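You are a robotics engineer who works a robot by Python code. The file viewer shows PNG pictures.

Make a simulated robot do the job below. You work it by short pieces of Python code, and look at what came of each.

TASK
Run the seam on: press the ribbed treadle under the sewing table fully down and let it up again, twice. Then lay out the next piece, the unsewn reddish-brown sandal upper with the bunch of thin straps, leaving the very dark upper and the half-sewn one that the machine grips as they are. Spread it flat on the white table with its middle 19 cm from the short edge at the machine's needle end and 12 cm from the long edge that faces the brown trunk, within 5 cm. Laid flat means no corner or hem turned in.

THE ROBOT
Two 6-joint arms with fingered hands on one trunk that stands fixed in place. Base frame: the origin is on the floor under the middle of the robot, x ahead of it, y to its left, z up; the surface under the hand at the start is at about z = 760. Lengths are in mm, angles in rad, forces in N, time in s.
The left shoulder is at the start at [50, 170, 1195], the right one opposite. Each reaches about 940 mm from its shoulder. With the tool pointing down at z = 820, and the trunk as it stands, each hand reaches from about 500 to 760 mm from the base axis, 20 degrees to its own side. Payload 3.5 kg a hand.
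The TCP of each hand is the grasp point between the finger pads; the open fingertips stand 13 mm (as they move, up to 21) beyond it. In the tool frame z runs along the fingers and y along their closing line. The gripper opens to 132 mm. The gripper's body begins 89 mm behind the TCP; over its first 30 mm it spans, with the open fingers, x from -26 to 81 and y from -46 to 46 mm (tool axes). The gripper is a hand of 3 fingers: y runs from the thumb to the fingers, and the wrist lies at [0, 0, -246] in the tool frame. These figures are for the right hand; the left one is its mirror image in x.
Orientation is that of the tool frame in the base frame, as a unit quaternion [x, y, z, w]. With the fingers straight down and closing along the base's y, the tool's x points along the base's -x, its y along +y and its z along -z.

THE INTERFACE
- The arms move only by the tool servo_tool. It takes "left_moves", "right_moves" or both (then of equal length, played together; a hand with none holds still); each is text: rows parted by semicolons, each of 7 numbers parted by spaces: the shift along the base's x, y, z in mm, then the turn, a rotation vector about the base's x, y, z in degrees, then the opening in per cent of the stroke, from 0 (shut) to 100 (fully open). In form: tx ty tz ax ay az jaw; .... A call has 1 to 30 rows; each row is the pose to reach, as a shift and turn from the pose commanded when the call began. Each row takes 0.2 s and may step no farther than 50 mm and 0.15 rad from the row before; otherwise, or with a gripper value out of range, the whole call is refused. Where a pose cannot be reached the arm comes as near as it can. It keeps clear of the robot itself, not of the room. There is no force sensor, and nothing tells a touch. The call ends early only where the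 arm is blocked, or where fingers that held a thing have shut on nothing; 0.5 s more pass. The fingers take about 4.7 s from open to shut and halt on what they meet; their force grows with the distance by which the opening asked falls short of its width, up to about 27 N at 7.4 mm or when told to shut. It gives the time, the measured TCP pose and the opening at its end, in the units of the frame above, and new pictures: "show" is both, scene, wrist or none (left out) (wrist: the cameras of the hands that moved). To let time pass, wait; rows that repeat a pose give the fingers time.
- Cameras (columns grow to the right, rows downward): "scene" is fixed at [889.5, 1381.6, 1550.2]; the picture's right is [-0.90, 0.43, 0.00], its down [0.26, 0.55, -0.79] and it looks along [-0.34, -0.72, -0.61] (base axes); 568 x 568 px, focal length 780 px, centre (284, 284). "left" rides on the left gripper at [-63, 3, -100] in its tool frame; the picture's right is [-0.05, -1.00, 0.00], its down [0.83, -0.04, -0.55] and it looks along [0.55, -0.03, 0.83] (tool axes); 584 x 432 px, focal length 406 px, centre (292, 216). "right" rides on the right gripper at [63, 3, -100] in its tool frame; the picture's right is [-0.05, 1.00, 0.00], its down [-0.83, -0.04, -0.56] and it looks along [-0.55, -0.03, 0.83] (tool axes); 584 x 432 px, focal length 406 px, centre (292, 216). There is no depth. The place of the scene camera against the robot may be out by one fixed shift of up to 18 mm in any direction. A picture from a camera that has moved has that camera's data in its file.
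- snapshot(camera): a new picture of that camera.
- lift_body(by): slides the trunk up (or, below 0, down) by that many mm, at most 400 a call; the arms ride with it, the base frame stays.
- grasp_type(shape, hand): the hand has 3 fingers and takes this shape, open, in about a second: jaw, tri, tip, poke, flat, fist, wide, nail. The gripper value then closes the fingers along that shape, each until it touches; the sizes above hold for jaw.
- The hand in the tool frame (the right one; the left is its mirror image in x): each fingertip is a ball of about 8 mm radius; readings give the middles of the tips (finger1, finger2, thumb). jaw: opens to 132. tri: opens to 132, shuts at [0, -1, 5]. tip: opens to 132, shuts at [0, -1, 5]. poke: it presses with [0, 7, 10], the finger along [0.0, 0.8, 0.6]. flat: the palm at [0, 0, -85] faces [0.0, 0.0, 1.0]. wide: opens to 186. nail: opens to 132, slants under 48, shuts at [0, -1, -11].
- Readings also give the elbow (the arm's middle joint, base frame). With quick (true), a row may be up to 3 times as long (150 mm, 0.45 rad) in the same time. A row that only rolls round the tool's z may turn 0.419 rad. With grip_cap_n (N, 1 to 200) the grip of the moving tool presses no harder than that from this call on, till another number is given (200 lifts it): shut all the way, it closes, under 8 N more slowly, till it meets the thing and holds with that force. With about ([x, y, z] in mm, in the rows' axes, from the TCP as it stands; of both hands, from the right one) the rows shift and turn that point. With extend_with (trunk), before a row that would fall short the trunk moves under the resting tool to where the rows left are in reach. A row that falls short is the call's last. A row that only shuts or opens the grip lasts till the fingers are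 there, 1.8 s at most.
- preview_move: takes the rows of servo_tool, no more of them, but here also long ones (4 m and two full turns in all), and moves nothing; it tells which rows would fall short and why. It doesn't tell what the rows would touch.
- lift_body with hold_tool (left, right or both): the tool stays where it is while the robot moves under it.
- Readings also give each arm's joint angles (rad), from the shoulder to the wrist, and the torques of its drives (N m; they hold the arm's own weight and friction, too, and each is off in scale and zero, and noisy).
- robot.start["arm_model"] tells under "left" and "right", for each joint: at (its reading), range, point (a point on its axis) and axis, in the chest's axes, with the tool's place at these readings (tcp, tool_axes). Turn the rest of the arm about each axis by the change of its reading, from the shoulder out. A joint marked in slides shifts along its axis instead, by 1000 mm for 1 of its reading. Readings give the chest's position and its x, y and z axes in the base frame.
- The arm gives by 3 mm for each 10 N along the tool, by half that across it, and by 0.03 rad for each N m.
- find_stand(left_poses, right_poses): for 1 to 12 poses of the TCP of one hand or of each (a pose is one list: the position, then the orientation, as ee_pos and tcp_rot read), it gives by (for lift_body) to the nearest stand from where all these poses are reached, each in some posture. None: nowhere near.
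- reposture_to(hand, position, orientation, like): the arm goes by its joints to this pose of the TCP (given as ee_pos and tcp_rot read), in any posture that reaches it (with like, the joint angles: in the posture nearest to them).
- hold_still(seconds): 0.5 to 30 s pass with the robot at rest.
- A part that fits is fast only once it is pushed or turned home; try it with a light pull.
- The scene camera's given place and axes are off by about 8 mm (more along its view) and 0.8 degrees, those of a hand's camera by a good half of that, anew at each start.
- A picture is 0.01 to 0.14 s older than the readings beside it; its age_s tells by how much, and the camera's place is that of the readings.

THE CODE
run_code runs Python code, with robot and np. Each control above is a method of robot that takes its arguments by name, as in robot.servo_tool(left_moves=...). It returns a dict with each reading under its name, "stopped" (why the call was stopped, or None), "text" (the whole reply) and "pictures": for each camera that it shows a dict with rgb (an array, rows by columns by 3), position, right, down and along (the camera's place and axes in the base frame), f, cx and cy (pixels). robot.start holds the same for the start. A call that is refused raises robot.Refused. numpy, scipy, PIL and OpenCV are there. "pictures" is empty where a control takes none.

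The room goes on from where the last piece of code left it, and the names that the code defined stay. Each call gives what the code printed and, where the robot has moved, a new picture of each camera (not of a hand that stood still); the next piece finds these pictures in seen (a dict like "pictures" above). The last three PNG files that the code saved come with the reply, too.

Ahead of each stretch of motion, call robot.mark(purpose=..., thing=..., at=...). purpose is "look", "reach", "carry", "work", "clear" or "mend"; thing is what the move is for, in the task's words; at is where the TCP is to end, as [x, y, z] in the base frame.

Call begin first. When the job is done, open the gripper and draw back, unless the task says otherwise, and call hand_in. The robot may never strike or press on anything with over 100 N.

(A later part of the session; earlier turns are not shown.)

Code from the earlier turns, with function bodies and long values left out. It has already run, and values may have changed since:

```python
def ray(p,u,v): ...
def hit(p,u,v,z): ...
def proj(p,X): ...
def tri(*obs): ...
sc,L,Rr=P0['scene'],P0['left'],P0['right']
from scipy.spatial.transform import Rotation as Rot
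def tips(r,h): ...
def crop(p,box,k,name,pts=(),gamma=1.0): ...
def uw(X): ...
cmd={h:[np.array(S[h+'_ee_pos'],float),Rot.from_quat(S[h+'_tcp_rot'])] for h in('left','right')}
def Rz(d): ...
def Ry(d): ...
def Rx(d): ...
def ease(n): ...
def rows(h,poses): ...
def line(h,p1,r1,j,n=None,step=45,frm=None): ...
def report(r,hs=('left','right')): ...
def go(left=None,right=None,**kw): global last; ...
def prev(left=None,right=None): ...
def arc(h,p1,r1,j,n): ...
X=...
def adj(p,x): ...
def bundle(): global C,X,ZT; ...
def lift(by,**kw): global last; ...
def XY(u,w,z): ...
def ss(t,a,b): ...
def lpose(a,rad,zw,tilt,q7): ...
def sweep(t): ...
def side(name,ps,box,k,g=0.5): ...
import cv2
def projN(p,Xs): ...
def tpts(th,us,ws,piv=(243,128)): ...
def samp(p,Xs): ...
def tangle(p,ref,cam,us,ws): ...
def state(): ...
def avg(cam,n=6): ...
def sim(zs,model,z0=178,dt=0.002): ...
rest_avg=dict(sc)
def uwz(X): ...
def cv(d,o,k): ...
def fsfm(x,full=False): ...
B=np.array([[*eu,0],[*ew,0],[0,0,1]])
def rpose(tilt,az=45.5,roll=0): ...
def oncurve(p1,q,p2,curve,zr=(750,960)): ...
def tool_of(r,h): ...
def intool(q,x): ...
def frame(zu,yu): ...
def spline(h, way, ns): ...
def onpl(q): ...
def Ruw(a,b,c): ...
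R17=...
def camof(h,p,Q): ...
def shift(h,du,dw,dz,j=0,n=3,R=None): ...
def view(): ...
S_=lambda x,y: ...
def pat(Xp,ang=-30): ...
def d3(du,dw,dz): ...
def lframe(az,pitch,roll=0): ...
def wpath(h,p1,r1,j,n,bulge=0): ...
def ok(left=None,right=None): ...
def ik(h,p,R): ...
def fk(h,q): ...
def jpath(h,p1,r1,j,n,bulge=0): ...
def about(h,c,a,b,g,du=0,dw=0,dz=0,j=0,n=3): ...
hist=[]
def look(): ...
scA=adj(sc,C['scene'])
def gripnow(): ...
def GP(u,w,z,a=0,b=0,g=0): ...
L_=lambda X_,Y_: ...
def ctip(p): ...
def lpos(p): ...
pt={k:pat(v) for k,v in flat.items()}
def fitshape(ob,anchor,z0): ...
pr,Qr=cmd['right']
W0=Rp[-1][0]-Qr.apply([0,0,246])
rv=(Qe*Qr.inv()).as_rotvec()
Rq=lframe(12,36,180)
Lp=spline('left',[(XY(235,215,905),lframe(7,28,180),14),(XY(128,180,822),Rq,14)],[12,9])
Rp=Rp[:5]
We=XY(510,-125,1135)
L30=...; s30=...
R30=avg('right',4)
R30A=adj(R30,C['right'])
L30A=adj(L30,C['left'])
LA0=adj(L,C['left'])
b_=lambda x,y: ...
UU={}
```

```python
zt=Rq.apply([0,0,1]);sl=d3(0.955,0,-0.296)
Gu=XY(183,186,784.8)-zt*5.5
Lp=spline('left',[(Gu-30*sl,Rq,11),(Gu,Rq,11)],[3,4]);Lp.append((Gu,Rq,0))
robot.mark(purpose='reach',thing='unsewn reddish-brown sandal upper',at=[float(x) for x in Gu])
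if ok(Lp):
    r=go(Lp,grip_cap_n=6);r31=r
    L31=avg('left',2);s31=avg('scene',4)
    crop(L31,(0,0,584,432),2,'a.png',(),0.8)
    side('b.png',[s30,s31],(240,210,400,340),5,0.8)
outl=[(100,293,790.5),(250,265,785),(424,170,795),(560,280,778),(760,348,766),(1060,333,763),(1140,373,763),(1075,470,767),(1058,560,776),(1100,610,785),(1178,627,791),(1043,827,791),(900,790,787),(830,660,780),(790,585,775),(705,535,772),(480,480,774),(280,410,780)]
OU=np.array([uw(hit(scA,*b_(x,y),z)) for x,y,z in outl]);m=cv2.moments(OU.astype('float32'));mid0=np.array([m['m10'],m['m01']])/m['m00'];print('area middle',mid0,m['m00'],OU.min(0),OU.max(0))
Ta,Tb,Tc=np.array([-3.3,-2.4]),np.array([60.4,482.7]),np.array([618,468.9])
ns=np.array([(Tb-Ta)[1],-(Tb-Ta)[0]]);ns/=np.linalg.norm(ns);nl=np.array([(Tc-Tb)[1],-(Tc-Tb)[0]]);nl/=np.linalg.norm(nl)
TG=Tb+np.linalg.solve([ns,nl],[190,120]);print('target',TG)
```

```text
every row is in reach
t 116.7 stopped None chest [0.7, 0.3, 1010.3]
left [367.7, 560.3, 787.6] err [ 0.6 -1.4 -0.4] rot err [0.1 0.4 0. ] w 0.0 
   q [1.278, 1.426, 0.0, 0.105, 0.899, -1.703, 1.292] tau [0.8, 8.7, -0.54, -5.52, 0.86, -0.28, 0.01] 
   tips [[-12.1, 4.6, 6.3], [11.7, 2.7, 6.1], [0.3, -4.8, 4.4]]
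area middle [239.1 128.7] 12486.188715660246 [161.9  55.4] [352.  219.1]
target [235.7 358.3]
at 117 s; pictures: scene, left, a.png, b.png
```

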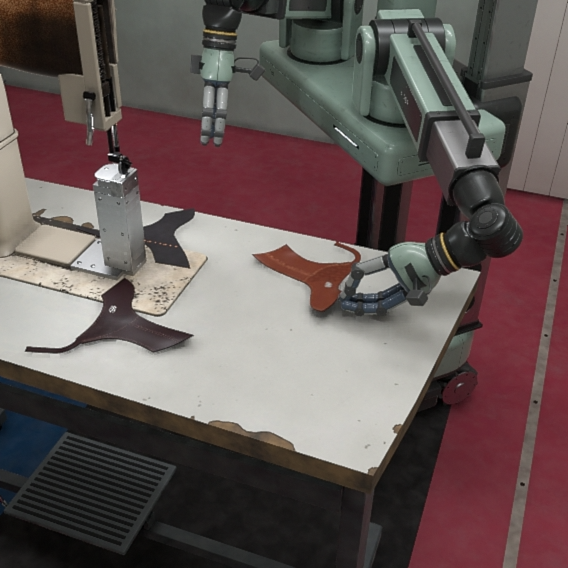

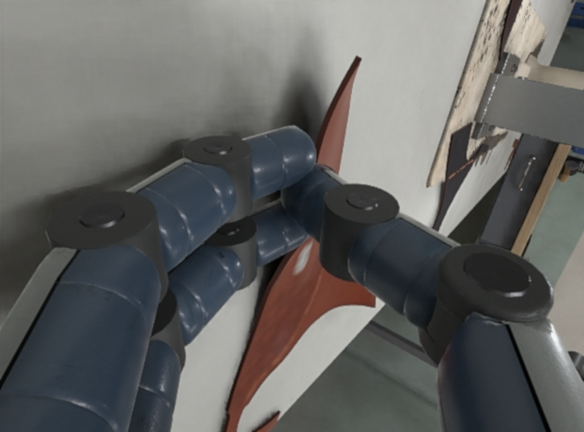

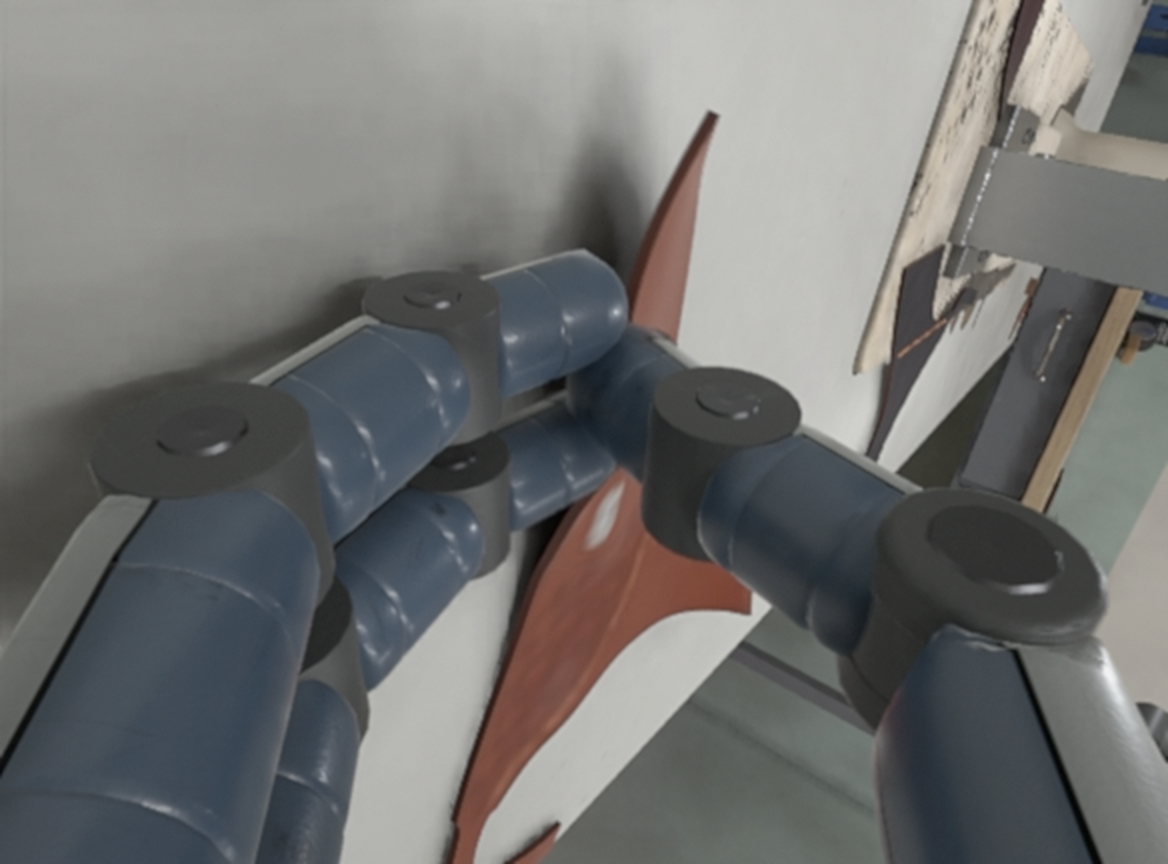

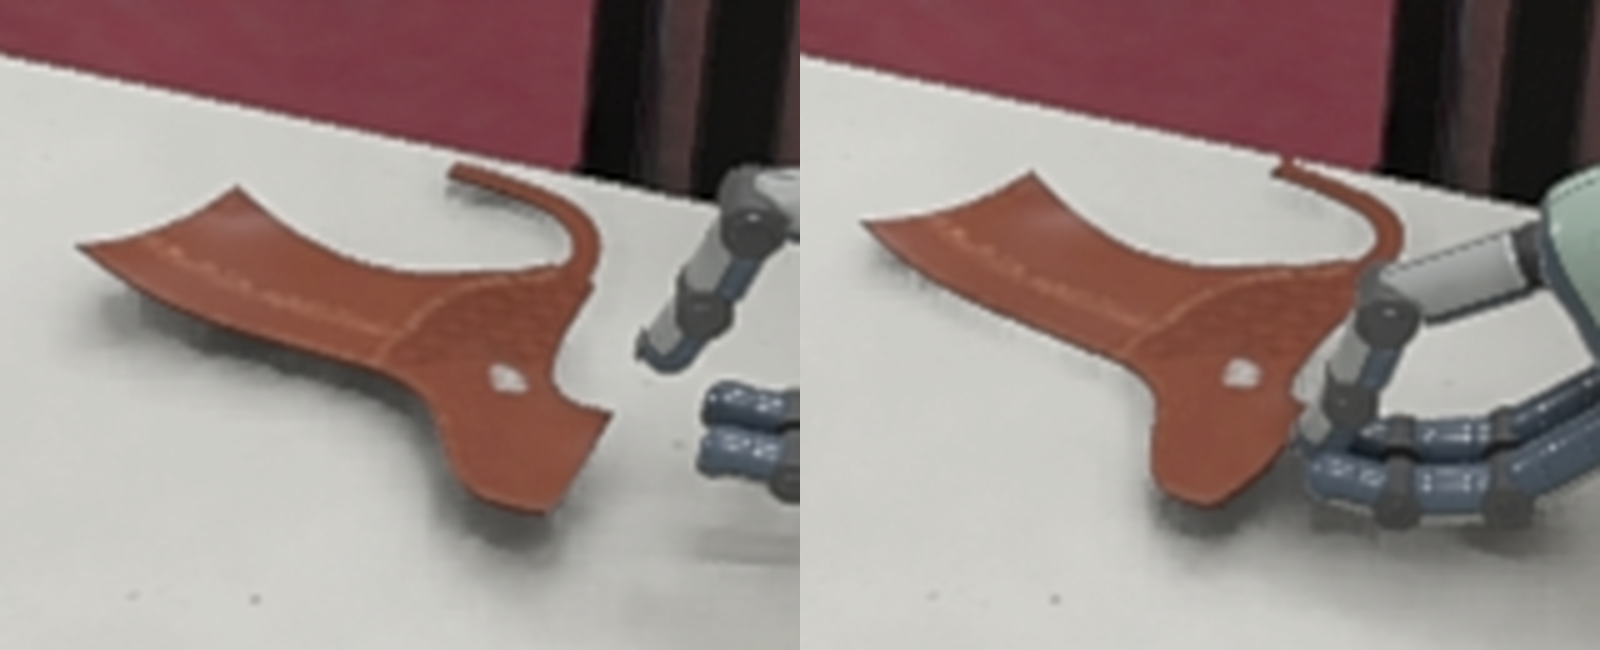

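```python
L31=avg('left',3);s31=avg('scene',6);L31A=adj(L31,C['left'])
c_=lambda x,y:(240+(x-800)/5,210+y/5)
U2={}
for nm,ob in dict(c2=[(scA,*c_(1210,505)),(L31A,356,56)],logo=[(scA,*c_(1241,374)),(L31A,302,257)],b=[(scA,*c_(1031,171)),(L31A,376,306)]).items():
    U2[nm],e_=tri(*ob);print(nm,uwz(U2[nm]),e_)
print([uwz(t) for t in tips(r31,'left')])
print('c1?',[uwz(hit(scA,*c_(1305,403),z)) for z in (780,790)])
crop(L31A,(180,30,420,432),3,'a.png',tips(r31,'left'),0.7)
crop(s31,(290,240,400,330),10,'b.png',(),0.8)
```

```text
c2 [210.1 221.8 783.1] [0.8, 0.8]
logo [225.2 137.9 771. ] [0.0, 0.0]
b [322.1  69.  783.5] [0.2, 0.2]
[array([179.8, 196.7, 780.1]), array([185.7, 173.7, 781.8]), array([186.3, 185.5, 788.9])]
c1? [array([198.7, 156.8, 780. ]), array([195.6, 169.6, 790. ])]
at 120 s; pictures: a.png, b.png
```

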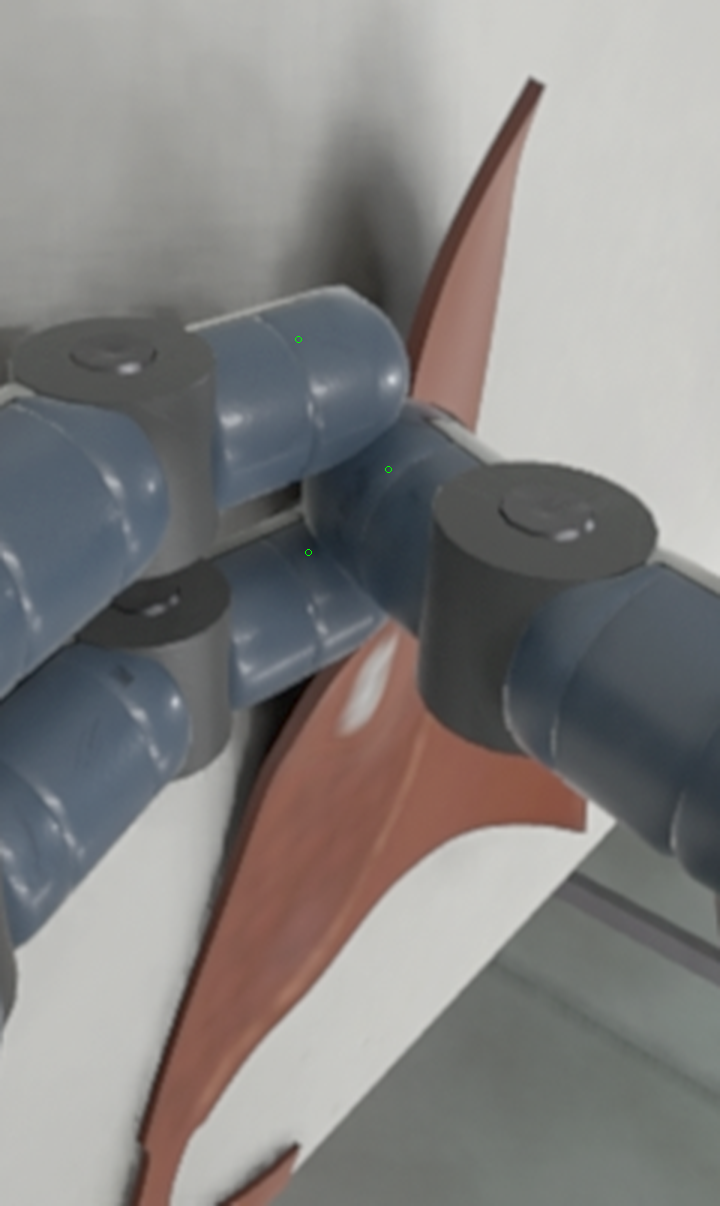

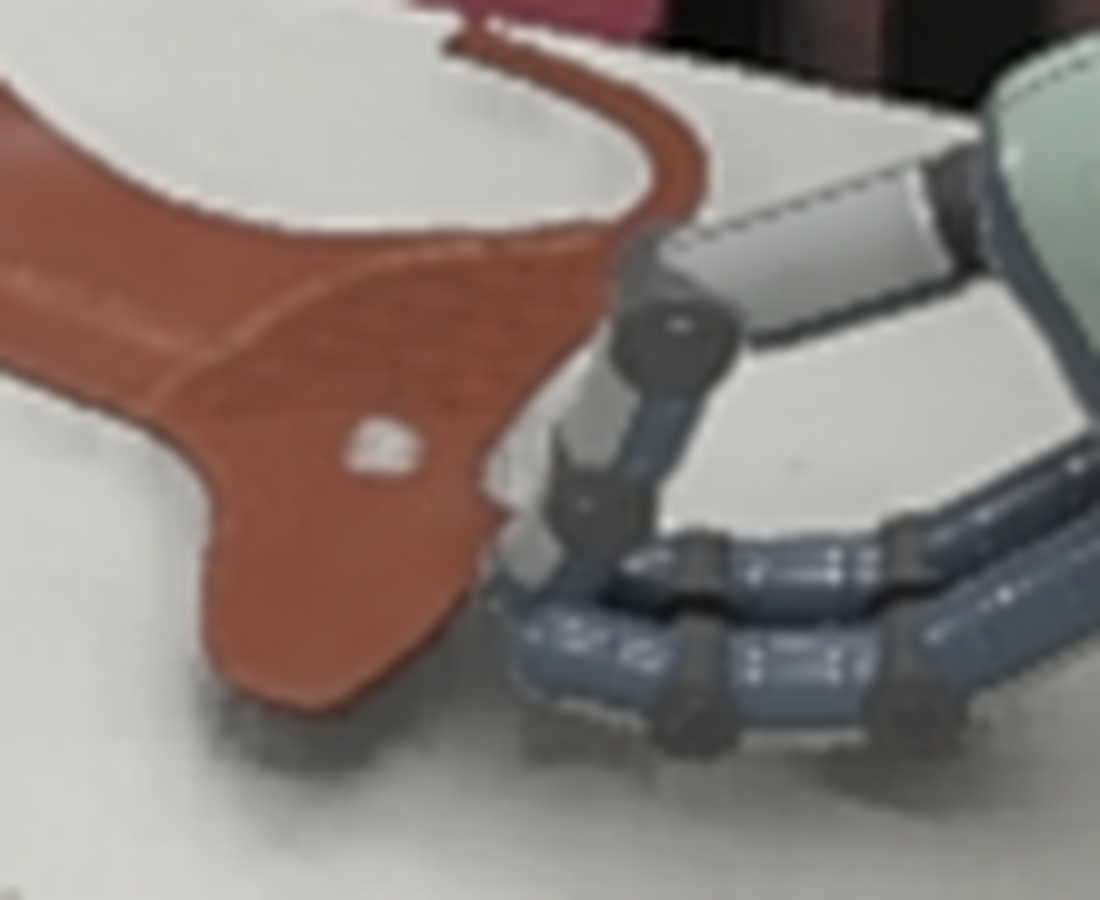

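```python
def down(az): a=np.radians(az);return frame((0,0,-1),(-np.cos(a),-np.sin(a),0))
Rd=down(-5)
Lp=spline('left',[(XY(176,182,818),lframe(10,46,180),22),(XY(250,115,806),Rd,22),(XY(252,113,778),Rd,22)],[3,8,4])
robot.mark(purpose='reach',thing='unsewn reddish-brown sandal upper',at=[float(x) for x in XY(252,113,775)])
if ok(Lp):
    r=go(Lp);print([uwz(t) for t in tips(r,'left')])
    r=go([(XY(252,113,775),Rd,22)]);print([uwz(t) for t in tips(r,'left')])
    s32=avg('scene',3);crop(s32,(230,200,400,340),6,'b.png',(),0.8)
print(uw(hit(scA,193,335,770)))
```

```text
every row is in reach
t 123.7 stopped None chest [0.8, 0.2, 1010.3]
left [369.7, 458.7, 776.9] err [ 0.8 -0.2 -1.1] rot err [0.5 0.1 0.1] w 28.7 
   q [0.73, 1.604, 0.0, 0.01, -0.007, -1.6, 1.552] tau [0.63, 7.28, -0.85, -0.07, 0.11, -0.05, 0.04] 
   tips [[-12.5, 22.9, 5.6], [12.0, 23.8, 5.2], [0.1, -24.7, 4.3]]
[array([230.9, 127.8, 771.5]), array([227.9, 103.5, 771.8]), array([277.2, 111.2, 772.4])]
t 124.3 stopped None chest [0.7, 0.1, 1010.3]
left [368.3, 459.2, 776.5] err [-0.6  0.3  1.5] rot err [ 0.6 -0.   0.1] w 28.5 
   q [0.73, 1.6, 0.0, 0.009, -0.007, -1.593, 1.552] tau [0.67, 6.31, -0.55, -0.94, 0.09, -0.17, 0.02] 
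   tips [[-12.5, 22.9, 5.6], [12.0, 23.8, 5.2], [0.1, -24.7, 4.3]]
[array([229.5, 127.2, 771.2]), array([226.6, 102.9, 771.4]), array([275.9, 110.6, 772. ])]
[377.8 328.3]
at 124 s; pictures: scene, left, b.png
```

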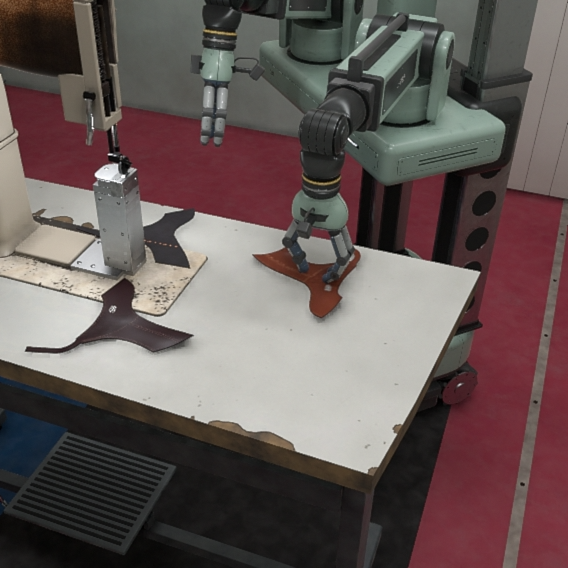

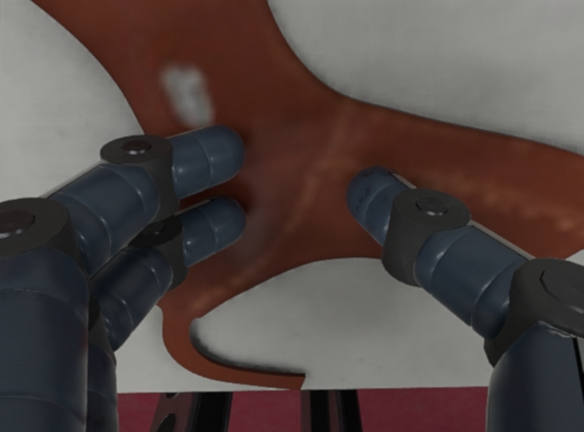

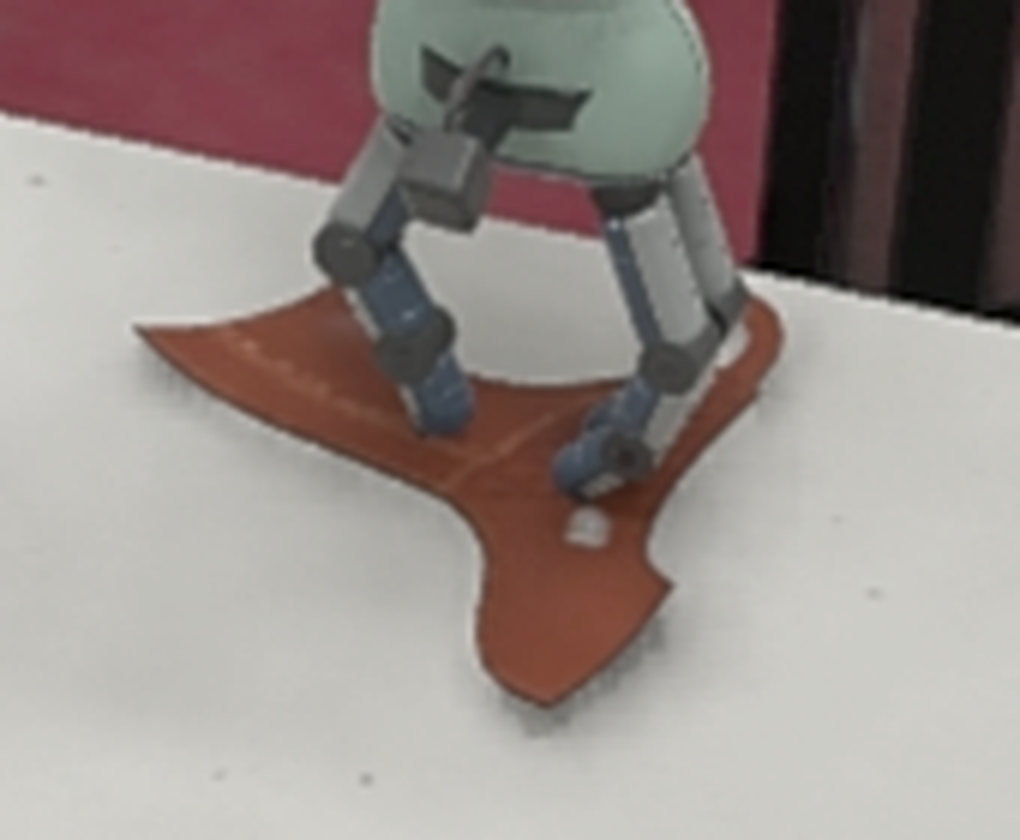

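```python
def logo(p):
    a=p['rgb'].astype(float);red=(a[...,0]>1.35*a[...,1]).astype('uint8')
    return red
m0=logo(seen['left'])
robot.mark(purpose='carry',thing='unsewn reddish-brown sandal upper',at=[float(x) for x in XY(229,358,774)])
r=go(spline('left',[(XY(246,165,774),down(-1),22)],[5]),show='wrist')
m1=logo(r['pictures']['left']);iou=(m0&m1)[:380].sum()/(m0|m1)[:380].sum();print('iou',iou)
if iou>0.85:
    Lp=spline('left',[(XY(229,358,774),down(14),22)],[14])
    if ok(Lp):
        r=go(Lp,show='wrist');m1=logo(r['pictures']['left']);print((m0&m1)[:380].sum()/(m0|m1)[:380].sum())
```

```text
t 125.7 stopped None chest [0.7, 0.1, 1010.3]
left [402.2, 497.5, 776.0] err [ 1.1 -2.7  2. ] rot err [0.4 0.  0. ] w 28.5 
   q [0.747, 1.597, 0.0, 0.061, -0.005, -1.597, 1.6] tau [0.97, 7.29, -0.58, 1.24, 0.03, 0.11, 0.06] 
   tips [[-12.5, 22.9, 5.6], [12.0, 23.8, 5.2], [0.1, -24.7, 4.3]]
iou 0.9876269355419518
every row is in reach
t 129.2 stopped None chest [0.7, 0.2, 1010.3]
left [525.5, 648.7, 777.4] err [ 1.3 -1.   3.4] rot err [ 0.3  0.4 -0.2] w 28.7 
   q [0.784, 1.59, 0.0, 0.257, -0.009, -1.592, 1.824] tau [1.09, 9.93, -0.53, 1.25, -0.03, 0.06, -0.01] 
   tips [[-12.5, 22.9, 5.6], [12.0, 23.8, 5.2], [0.1, -24.7, 4.3]]
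0.9741898562128908
at 129 s; pictures: scene, left
```

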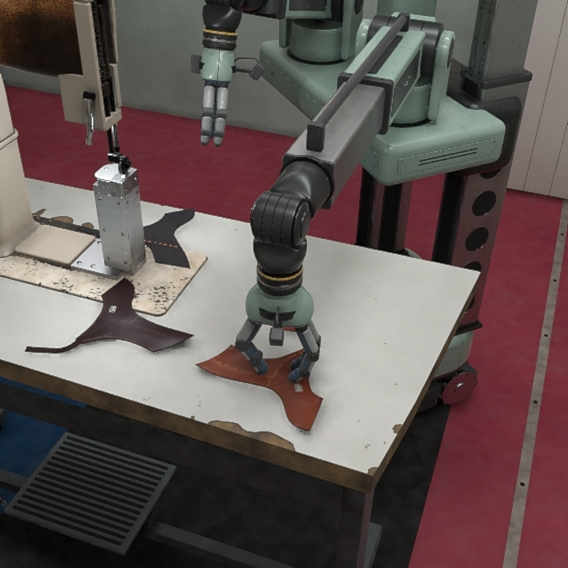

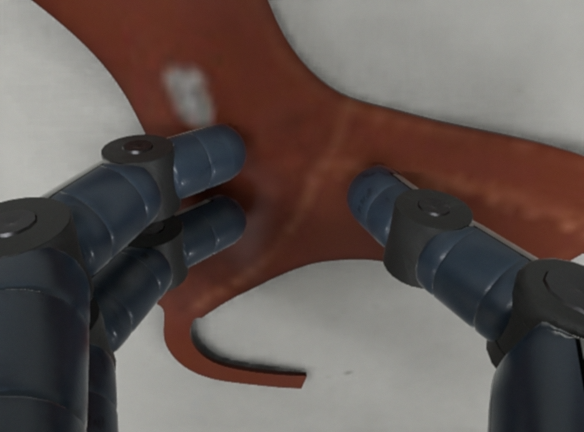

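```python
s33=avg('scene',5)
def rigid(Pa,Pb,mirror=False):
    Pa=np.array(Pa,float)*([1,-1] if mirror else 1);Pb=np.array(Pb,float);ca,cb=Pa.mean(0),Pb.mean(0)
    z=((Pb-cb)@[1,1j]*np.conj((Pa-ca)@[1,1j])).sum();z/=abs(z)
    def f(P):
        q=((np.array(P,float)*([1,-1] if mirror else 1)-ca)@[1,1j])*z;return np.stack([q.real,q.imag],-1)+cb
    return f,np.degrees(np.angle(z))
nw=[uw(hit(scA,299,388,767)),uw(hit(scA,308,432,777)),uw(hit(scA,196,365,775))]
f_,an=rigid([uw(UU[k]) for k in('logo','c2','a')],nw);mm=f_(mid0)
print('middle',mm,'from short',(mm-Tb)@ns,'from long',(mm-Tb)@nl,an,nw)
F={k:uw(hit(R30A,*q,z)) for k,(q,z) in dict(c=((258.5,96.5),763),d=((286.5,166.5),763),h=((303,90),763),e=((360,232),766),a=((532,64),767)).items()}
print(F,'scene',uw(hit(scA,110+757/9,180+255/9,763)),uw(hit(scA,110+720/9,180+797/9,767)))
fF,an=rigid([pt[k] for k in F],list(F.values()),True);print(an,fF([pt[k] for k in F])-np.array(list(F.values())))
print('origin',fF([0,0]),'x',fF([100,0])-fF([0,0]),'y',fF([0,100])-fF([0,0]),'com',fF([63,0]))
print('edge',[uwz(hit(R30A,*q,761)) for q in [(220+297/3.4,0),(220+140/3.4,420/3.4),(220+0/3.4,812/3.4)]])
print('tension nut',uwz(tri((adj(hist[2][1],C['right']),325,388),(adj(R17,C['right']),257,460))[0]))
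```

```text
middle [233.3 369.5] from short 186.1656855940552 from long 108.8892733469388 5.046713216804174 [array([195., 375.]), array([155.5, 456.4]), array([343.8, 390.9])]
{'c': array([532.3, -10.4]), 'd': array([575.3,  26.7]), 'h': array([520.7,  15.5]), 'e': array([621.6, 116.2]), 'a': array([454.9, 171.6])} scene [532.6  -9.4] [455.6 172.9]
83.63414389909508 [[ 1.8 -0.5]
 [-1.4 -2.9]
 [-0.1  3.2]
 [ 0.2  0.3]
 [-0.6 -0.1]]
origin [545.   37.7] x [11.1 99.4] y [ 99.4 -11.1] com [551.9 100.3]
edge [array([473.9,  -2.1, 761. ]), array([549.6,  -1.8, 761. ]), array([648.8,   0.2, 761. ])]
tension nut [ 582.9  129.7 1039.8]
at 129 s; pictures: none, as the robot has not moved
```

```python
def rframe(psi,pitch,roll):
    a,p=np.radians([psi,pitch]);return frame((np.sin(a)*np.cos(p),np.cos(a)*np.cos(p),-np.sin(p)),(0,0,1))*Rz(-roll)
print(np.round(B@rframe(0,0,30).as_matrix(),2).tolist())
Rdr=rframe(55,75,180)
Pd=XY(555,94,771.5)-Rdr.apply([0,15,5])
Rv=lframe(3,14,180)
Lp=spline('left',[(XY(229,357,815),down(14),22),(XY(385,300,955),Rv,80)],[3,16])
sv=cmd['right'];Rp=line('right',Pd+[0,0,22],Rdr,10,n=16);cmd['right']=list(Rp[-1][:2]);Rp+=line('right',Pd+[0,0,2],Rdr,10,n=3);cmd['right']=sv
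for p,R,j in Rp[::4]: print(uwz(p),uwz(p-R.apply([0,0,246])),uwz(p+R.apply([90,0,-105])))
if ok(Lp,Rp):
    robot.mark(purpose='mend',thing='half-sewn upper that fell from the post',at=[float(x) for x in Pd])
    r=go(Lp,Rp);print([uwz(t) for t in tips(r,'right')])
    r=go(right=[(Pd+[0,0,-2.5],Rdr,10)]);print([uwz(t) for t in tips(r,'right')])
```

```text
[[-0.87, -0.5, -0.0], [-0.0, 0.0, 1.0], [-0.5, 0.87, -0.0]]
[511.9 -43.5 897.5] [ 511.7 -117.  1132.3] [ 432.8 -116.1  984.7]
[524.8  -8.7 874.6] [ 519.3  -66.3 1113.7] [ 467.1 -102.   958.9]
[542.2  38.3 843.7] [ 520.3   -3.  1085.2] [522.7 -67.3 930.8]
[558.1  81.1 815.6] [ 515.9   45.4 1055.4] [573.5 -17.4 911.4]
[565.7 101.5 796.4] [ 513.5   65.  1034. ] [595.   12.2 897.8]
every row is in reach
t 133.6 stopped None chest [0.9, 0.4, 1010.3]
left [595.3, 497.6, 954.7] err [ 0.5 -1.4 -0.3] rot err [ 0.1  0.3 -0. ] w 104.3 
   q [0.923, 1.581, 0.0, 0.188, 1.318, -1.649, 1.564] tau [0.63, 10.16, -0.58, -0.79, 1.19, -0.1, -0.08] 
   tips [[-12.2, 60.7, 4.5], [11.9, 60.8, 4.9], [-0.2, -61.8, 4.1]]
right [585.6, 230.6, 782.8] err [ 1.  -0.2  0.6] rot err [0.1 0.3 0. ] w 14.6 
   q [-0.714, 1.588, 0.0, 0.206, -0.197, -1.422, -2.25] tau [-0.45, 14.19, 0.19, 1.19, -0.15, 0.13, 0.05] 
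   tips [[11.6, 14.9, 4.9], [-12.1, 14.6, 4.9], [-0.3, -15.7, 4.6]]
[array([562.4,  85. , 774.3]), array([549. , 104.6, 774.4]), array([579.7, 111.7, 782.3])]
t 134.1 stopped None chest [0.7, 0.3, 1010.4]
right [585.0, 230.6, 778.4] err [ 0.4 -0.2  0.7] rot err [0.2 0.2 0. ] w 14.6 
   q [-0.714, 1.581, 0.0, 0.206, -0.197, -1.415, -2.248] tau [-0.4, 12.0, 0.15, 1.73, -0.05, 0.26, 0.06] 
   tips [[11.5, 13.6, 5.1], [-12.6, 14.1, 5.3], [-0.3, -15.7, 4.6]]
[array([563. ,  85.5, 770. ]), array([548.8, 105. , 769.7]), array([579.3, 111.3, 777.9])]
at 134 s; pictures: scene, right, left
```

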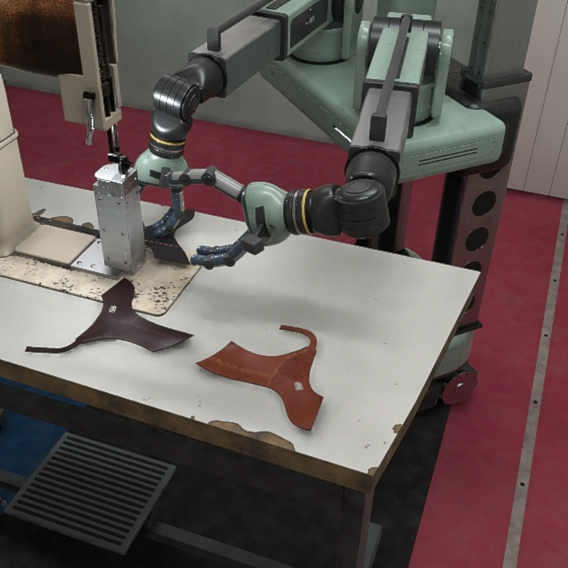

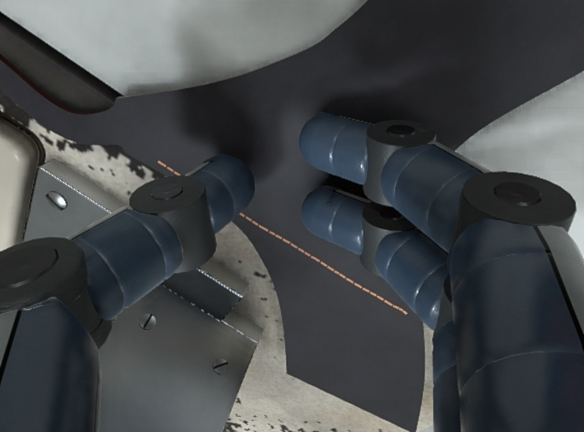

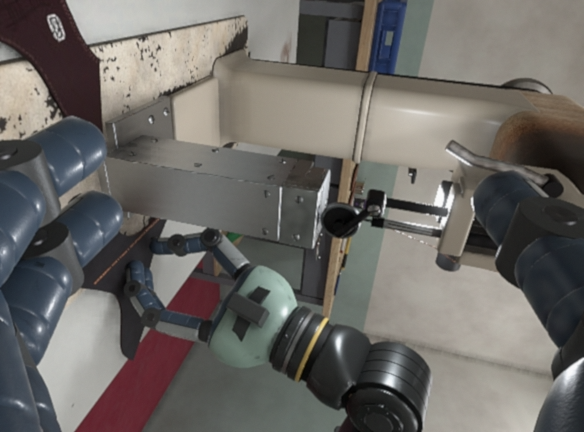

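```python
r=go(right=shift('right',-20,-69,-0.3,j=10,n=8),show='wrist');r35=r;print([uwz(t) for t in tips(r,'right')])
s35=avg('scene',4);L35=avg('left',2)
crop(s35,(110,160,260,280),7,'a.png',(),0.7)
```

```text
t 136.1 stopped None chest [0.8, 0.3, 1010.3]
right [524.3, 194.9, 778.8] err [ 2.3 -0.7  1.4] rot err [0.4 0.2 0.1] w 15.1 
   q [-0.737, 1.583, 0.0, 0.136, -0.201, -1.421, -2.225] tau [-0.4, 10.91, 0.23, -0.04, -0.02, -0.41, 0.06] 
   tips [[12.0, 14.6, 4.8], [-12.1, 14.5, 4.2], [-0.3, -15.7, 4.6]]
[array([544.1,  16.5, 770.4]), array([530.2,  36.2, 771.1]), array([561. ,  43.3, 778.3])]
at 136 s; pictures: scene, right, a.png
```

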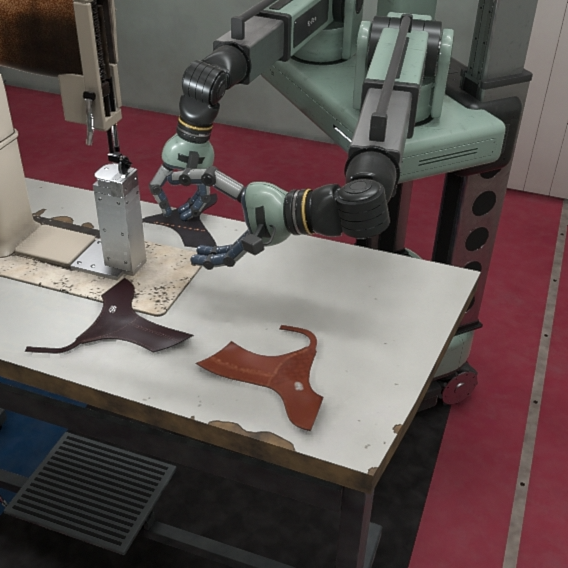

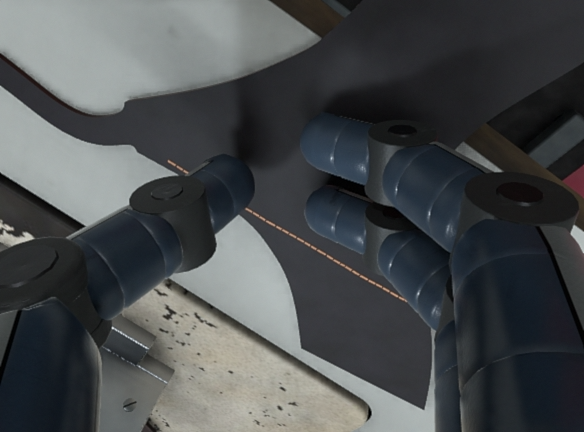

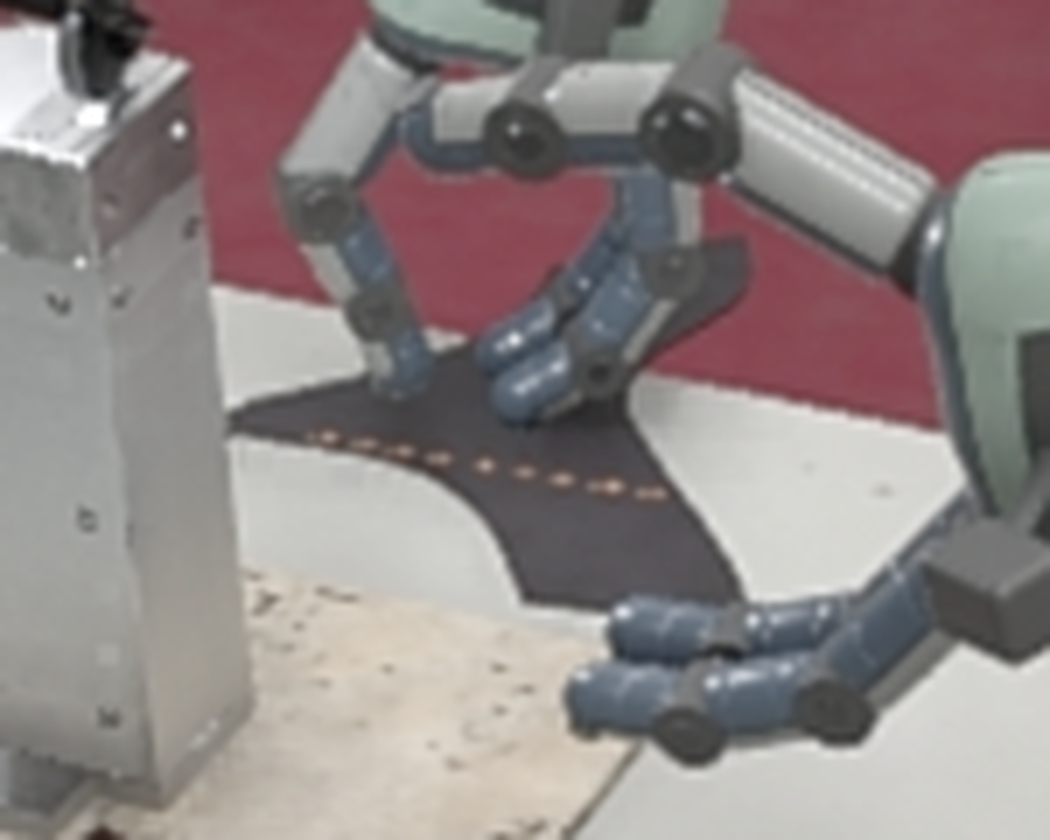

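```python
Rpk=rframe(60,24,180);zt=Rpk.apply([0,0,1])
Ppre=XY(468,-40,761)-5.5*zt
Rp=spline('right',[(cmd['right'][0]+[0,0,24],Rdr,22),(XY(472,-32,812),rframe(59,34,180),22),(Ppre,Rpk,22)],[2,8,4])
if ok(right=Rp+[(XY(525,-31,760.5)-5.5*zt,Rpk,22)]):
    robot.mark(purpose='mend',thing='half-sewn upper that fell from the post',at=[float(x) for x in XY(525,-31,762)])
    r=go(right=Rp);r36=r;print([uwz(t) for t in tips(r,'right')])
    R36=avg('right',3);s36=avg('scene',4)
    crop(R36,(0,0,584,432),2,'a.png',(),0.55);crop(s36,(110,160,260,280),7,'b.png',(),0.7)
```

```text
right hand would fall short: row 11, 12, 13, 14, 15 (row 11: the arm would meet the other arm; short by 10.0 mm and 0.07 rad; another posture of the arm reaches the last pose; with extend_with the robot looks for a place from which the rows are in reach)
at 136 s; pictures: scene
```

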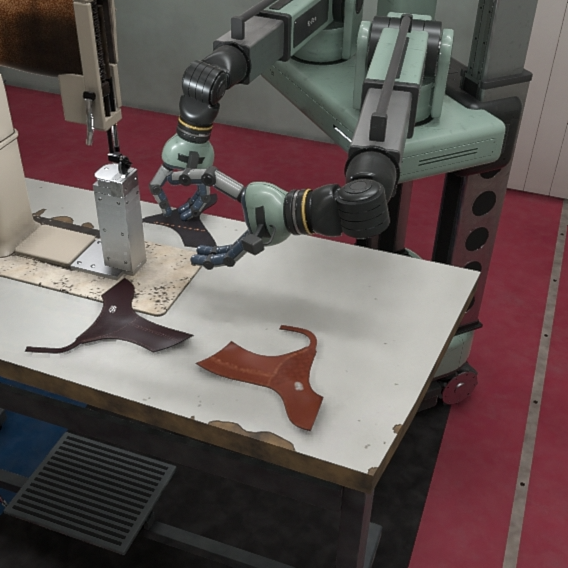

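```python
for psi,pitch,u0 in [(55,24,472),(52,28,474),(58,32,474),(55,30,474),(60,24,478)]:
    Rpk=rframe(psi,pitch,180);zt=Rpk.apply([0,0,1]);Ppre=XY(u0,-36,761)-5.5*zt
    Rp=spline('right',[(cmd['right'][0]+[0,0,24],Rdr,22),(XY(u0+4,-30,812),rframe(psi,pitch+10,180),22),(Ppre,Rpk,22)],[2,8,4])
    print(psi,pitch,u0,ik('right',Ppre,Rpk));ok(right=Rp+[(XY(525,-31,760.5)-5.5*zt,Rpk,22)])
```

```text
55 24 472 [ 70.4 -18.6 455.3 -69.6  73.6  13.5]
right hand would fall short: row 11, 12, 13, 14, 15 (row 11: the arm would meet the other arm; short by 5.0 mm and 0.035 rad; the last pose is in reach with the trunk moved by -50.0 mm; with extend_with the robot looks for a place from which the rows are in reach)
52 28 474 [ 68.8 -17.1 440.3 -65.9  69.4   9. ]
right hand would fall short: row 12, 13, 14 (row 12: the arm would meet the other arm; short by 3.0 mm and 0.017 rad; another posture of the arm reaches the last pose; with extend_with the robot looks for a place from which the rows are in reach)
58 32 474 [ 68.3 -14.4 459.3 -60.2  74.7   7.7]
right hand would fall short: row 13, 14 (row 13: the arm would meet the other arm; short by 11.0 mm and 0.035 rad; another posture of the arm reaches the last pose; with extend_with the robot looks for a place from which the rows are in reach)
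55 30 474 [ 68.6 -15.8 449.8 -62.9  72.1   8.2]
right hand would fall short: row 13, 14 (row 13: the arm would meet the other arm; short by 16.0 mm and 0.035 rad; another posture of the arm reaches the last pose; with extend_with the robot looks for a place from which the rows are in reach)
60 24 478 [ 70.  -18.  471.8 -68.4  78.   14.5]
right hand would fall short: row 11, 12, 13, 14 (row 11: the arm would meet the other arm; short by 3.0 mm and 0.017 rad; another posture of the arm reaches the last pose; with extend_with the robot looks for a place from which the rows are in reach)
at 136 s; pictures: scene
```

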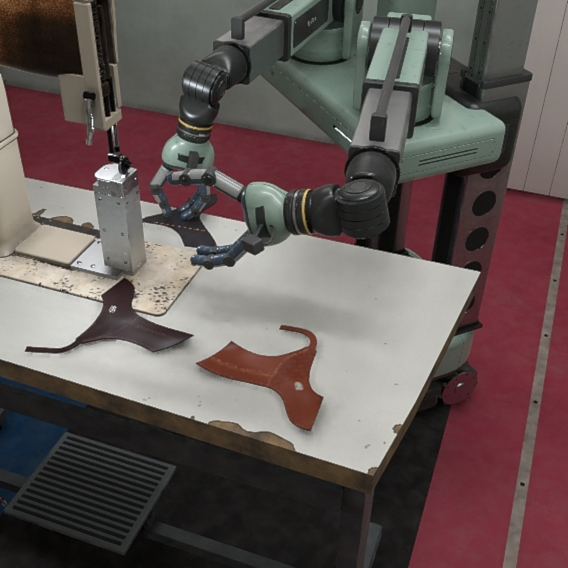

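```python
Rpk=rframe(60,25,180);zt=Rpk.apply([0,0,1]);Ppre=XY(530,-38,761)-5.5*zt
Rp=shift('right',60,0,0,j=10,n=7);sv=cmd['right'];cmd['right']=list(Rp[-1][:2])
Rp+=[Rp[-1]]+spline('right',[(cmd['right'][0]+[0,0,24],Rdr,10),(XY(534,-30,812),rframe(59,35,180),22),(Ppre,Rpk,22)],[2,8,4]);cmd['right']=sv
if ok(right=Rp+[(XY(585,-31,760.5)-5.5*zt,Rpk,22)]):
    robot.mark(purpose='mend',thing='half-sewn upper that fell from the post',at=[float(x) for x in XY(585,-31,762)])
    r=go(right=Rp);r36=r;print([uwz(t) for t in tips(r,'right')])
    R36=avg('right',3);s36=avg('scene',4);L36=avg('left',2)
    crop(R36,(0,0,584,432),2,'a.png',(),0.55);crop(s36,(60,150,230,280),7,'b.png',(),0.7);crop(L36,(0,132,400,432),3,'c.png',(),0.6)
```

```text
every row is in reach
t 141.1 stopped None chest [0.8, 0.4, 1010.3]
right [456.9, 158.3, 761.6] err [ 0.5  0.7 -1.7] rot err [0.3 0.2 0.1] w 30.5 
   q [-1.107, 1.25, 0.0, 0.03, -1.199, -1.248, -1.356] tau [-0.68, 9.46, 0.07, -6.78, -0.84, -0.37, 0.06] 
   tips [[12.5, 22.0, 5.0], [-11.8, 22.4, 4.6], [0.3, -24.6, 4.3]]
[array([527.4, -52.9, 739.5]), array([514.8, -32.1, 739.4]), array([538.1, -32.8, 782. ])]
at 141 s; pictures: scene, right, a.png, b.png, c.png
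```

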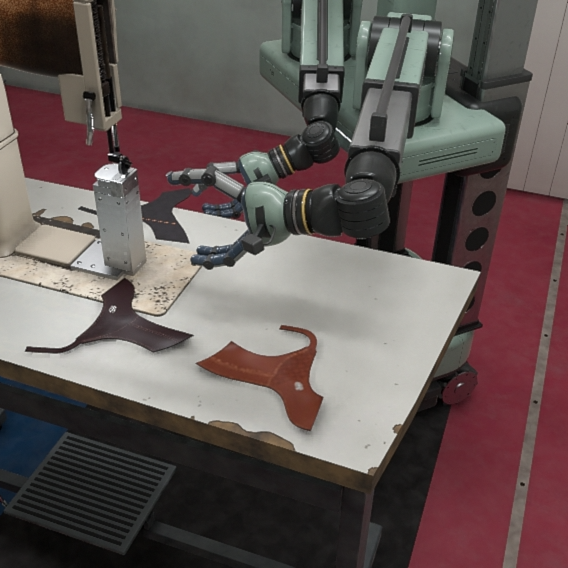

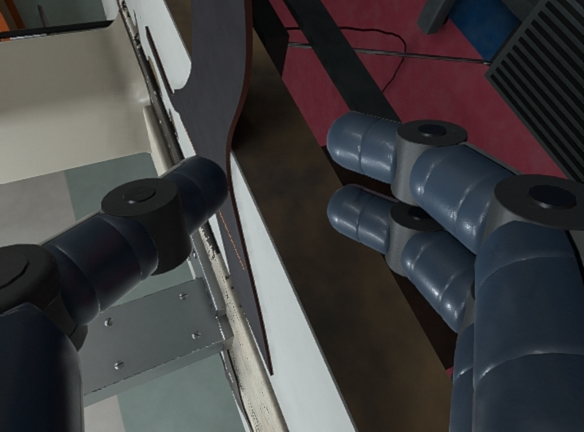

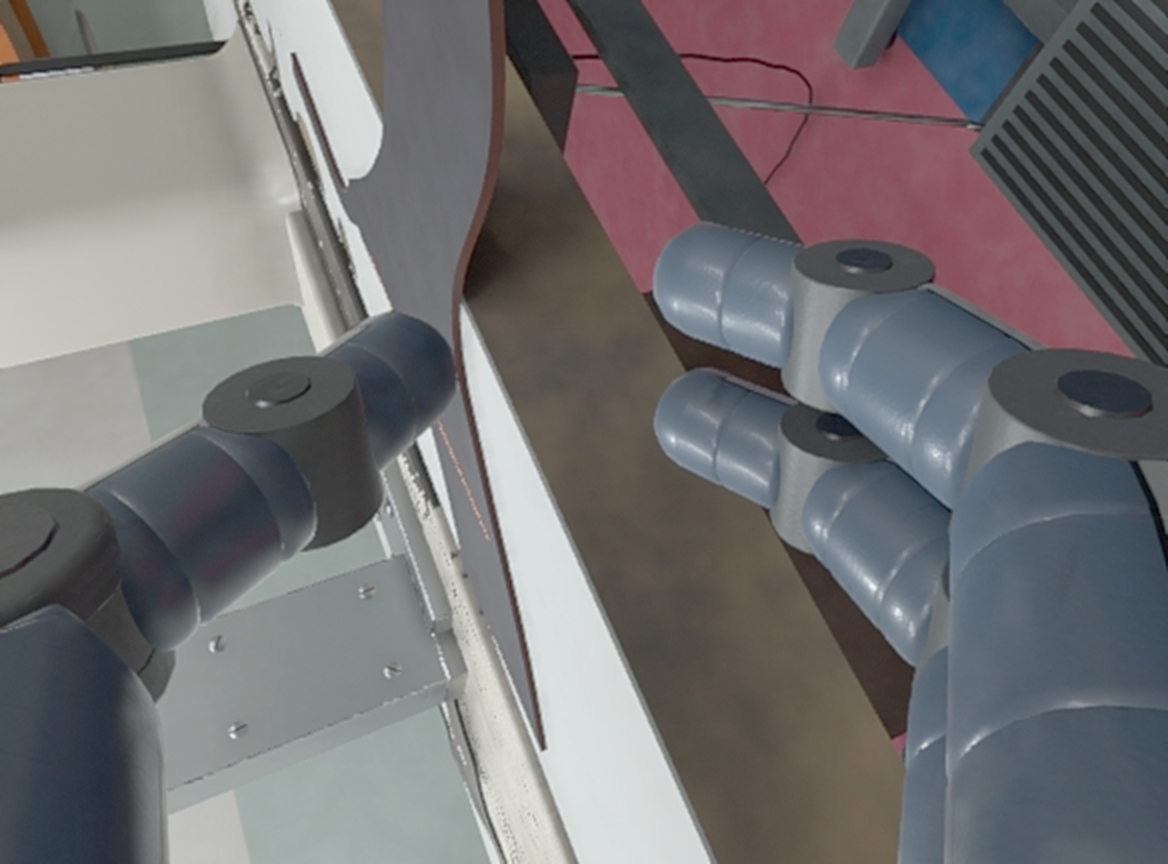

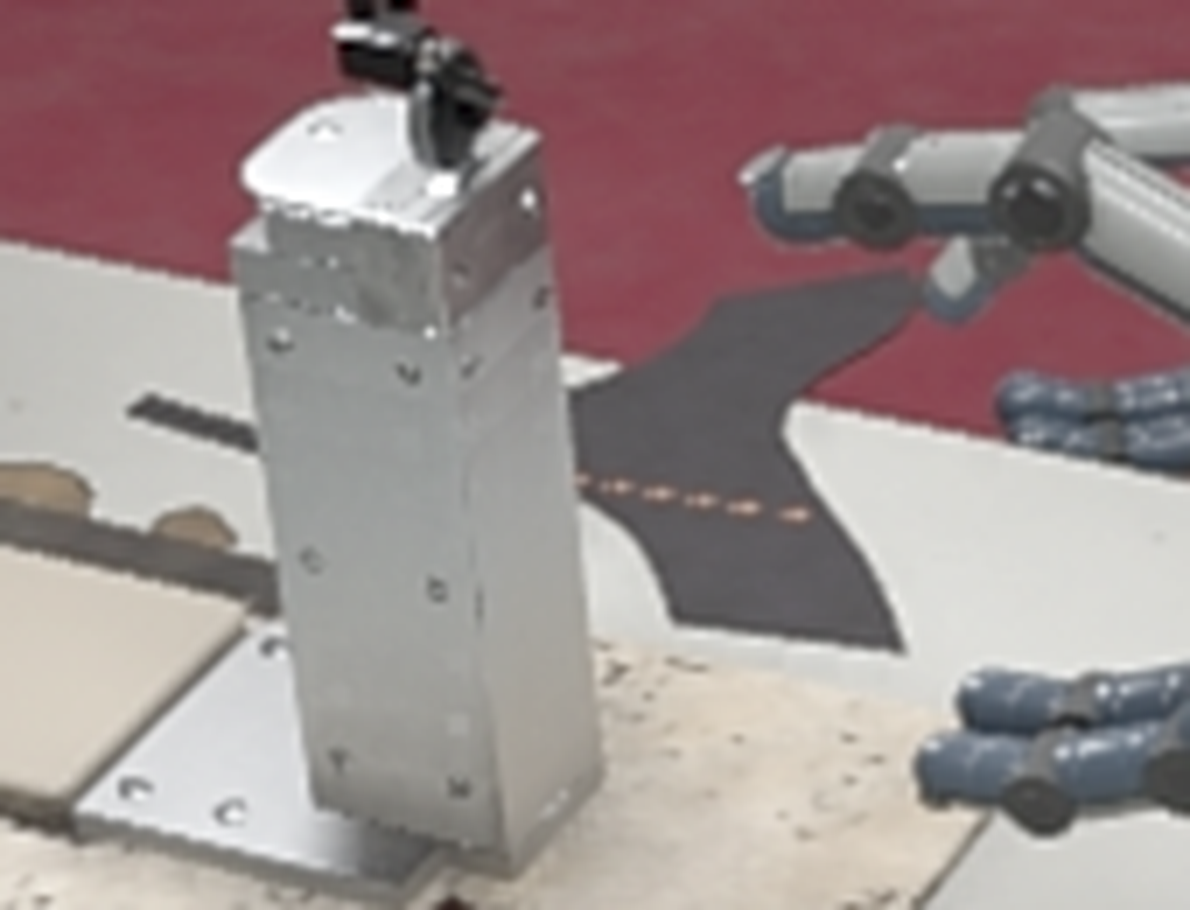

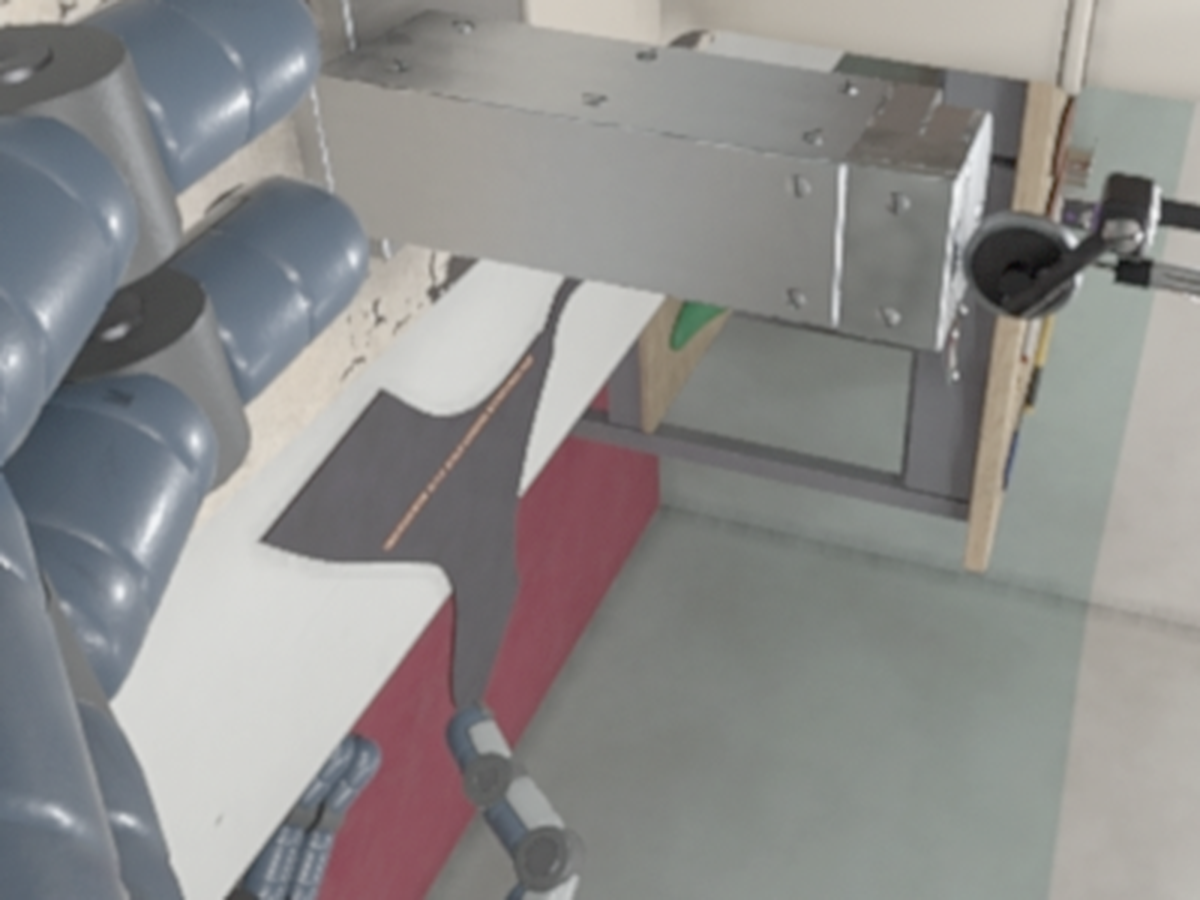

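```python
R36A=adj(R36,C['right']);L36A=adj(L36,C['left']);e_=lambda x,y:(60+x/7,150+y/7)
ne=[(x/2,y/2) for x,y in [(492,-100),(497,0),(499,100),(492,180),(470,245),(457,290),(457,350),(470,430),(543,748)]]
for q in [(915,303),(880,335),(830,365),(795,400),(783,432)]:
    v=oncurve(scA,e_(*q),R36A,ne,(720,800));print(uwz(v[0]),v[1])
F={'a':uw(tri((scA,*e_(906,654)),(R36A,272,374))[0]),'b':uw(hit(scA,*e_(672,620),763)),'d':uw(hit(scA,*e_(715,299),759)),'c':uw(hit(scA,*e_(908,269),753))}
fF,an=rigid([pt[k] for k in F],list(F.values()),True);print(F,an,fF([pt[k] for k in F])-np.array(list(F.values())))
print('origin',fF([0,0]),'y',fF([0,100])-fF([0,0]))
```

```text
[564.8 -62.9 759.2] 0.2
[568.2 -47.2 757. ] 0.2
[577.3 -34.1 752.8] 0.2
[571.9  -2.4 760.8] 0.2
[567.1  14.5 761.5] 0.3
{'a': array([491.4,  98.4]), 'b': array([552.3, 107.6]), 'd': array([617.3, -45. ]), 'c': array([579.4, -88.8])} 85.91596410223981 [[ 0.2 -1.7]
 [ 1.  -3.6]
 [-0.3 -1.1]
 [-0.8  6.4]]
origin [587.5 -33.4] y [99.7 -7.1]
at 141 s; pictures: none, as the robot has not moved
```

```python
Gp=XY(589,-31,758.5)-5.5*zt
Rp=line('right',Gp,Rpk,22,n=6)+[(Gp,Rpk,0),(Gp,Rpk,0)]
if ok(right=Rp):
    r=go(right=Rp[:-1],grip_cap_n=7)
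    if r['right_width']>3: r=go(right=Rp[-1:])
    r37=r
    crop(avg('scene',3),(60,150,230,280),7,'b.png',(),0.7)
```

```text
every row is in reach
t 144.6 stopped None chest [0.8, 0.3, 1010.3]
right [503.6, 120.5, 759.3] err [ 0.2 -0.8 -1.5] rot err [0.3 0.2 0.1] w 0.0 
   q [-0.969, 1.237, 0.0, 0.024, -1.23, -1.122, -1.393] tau [-0.24, 9.27, 0.11, -6.66, -0.55, -0.24, 0.04] 
   tips [[11.7, 4.9, 5.3], [-11.4, 5.6, 4.8], [0.8, -10.8, 5.4]]
at 145 s; pictures: scene, right, b.png
```

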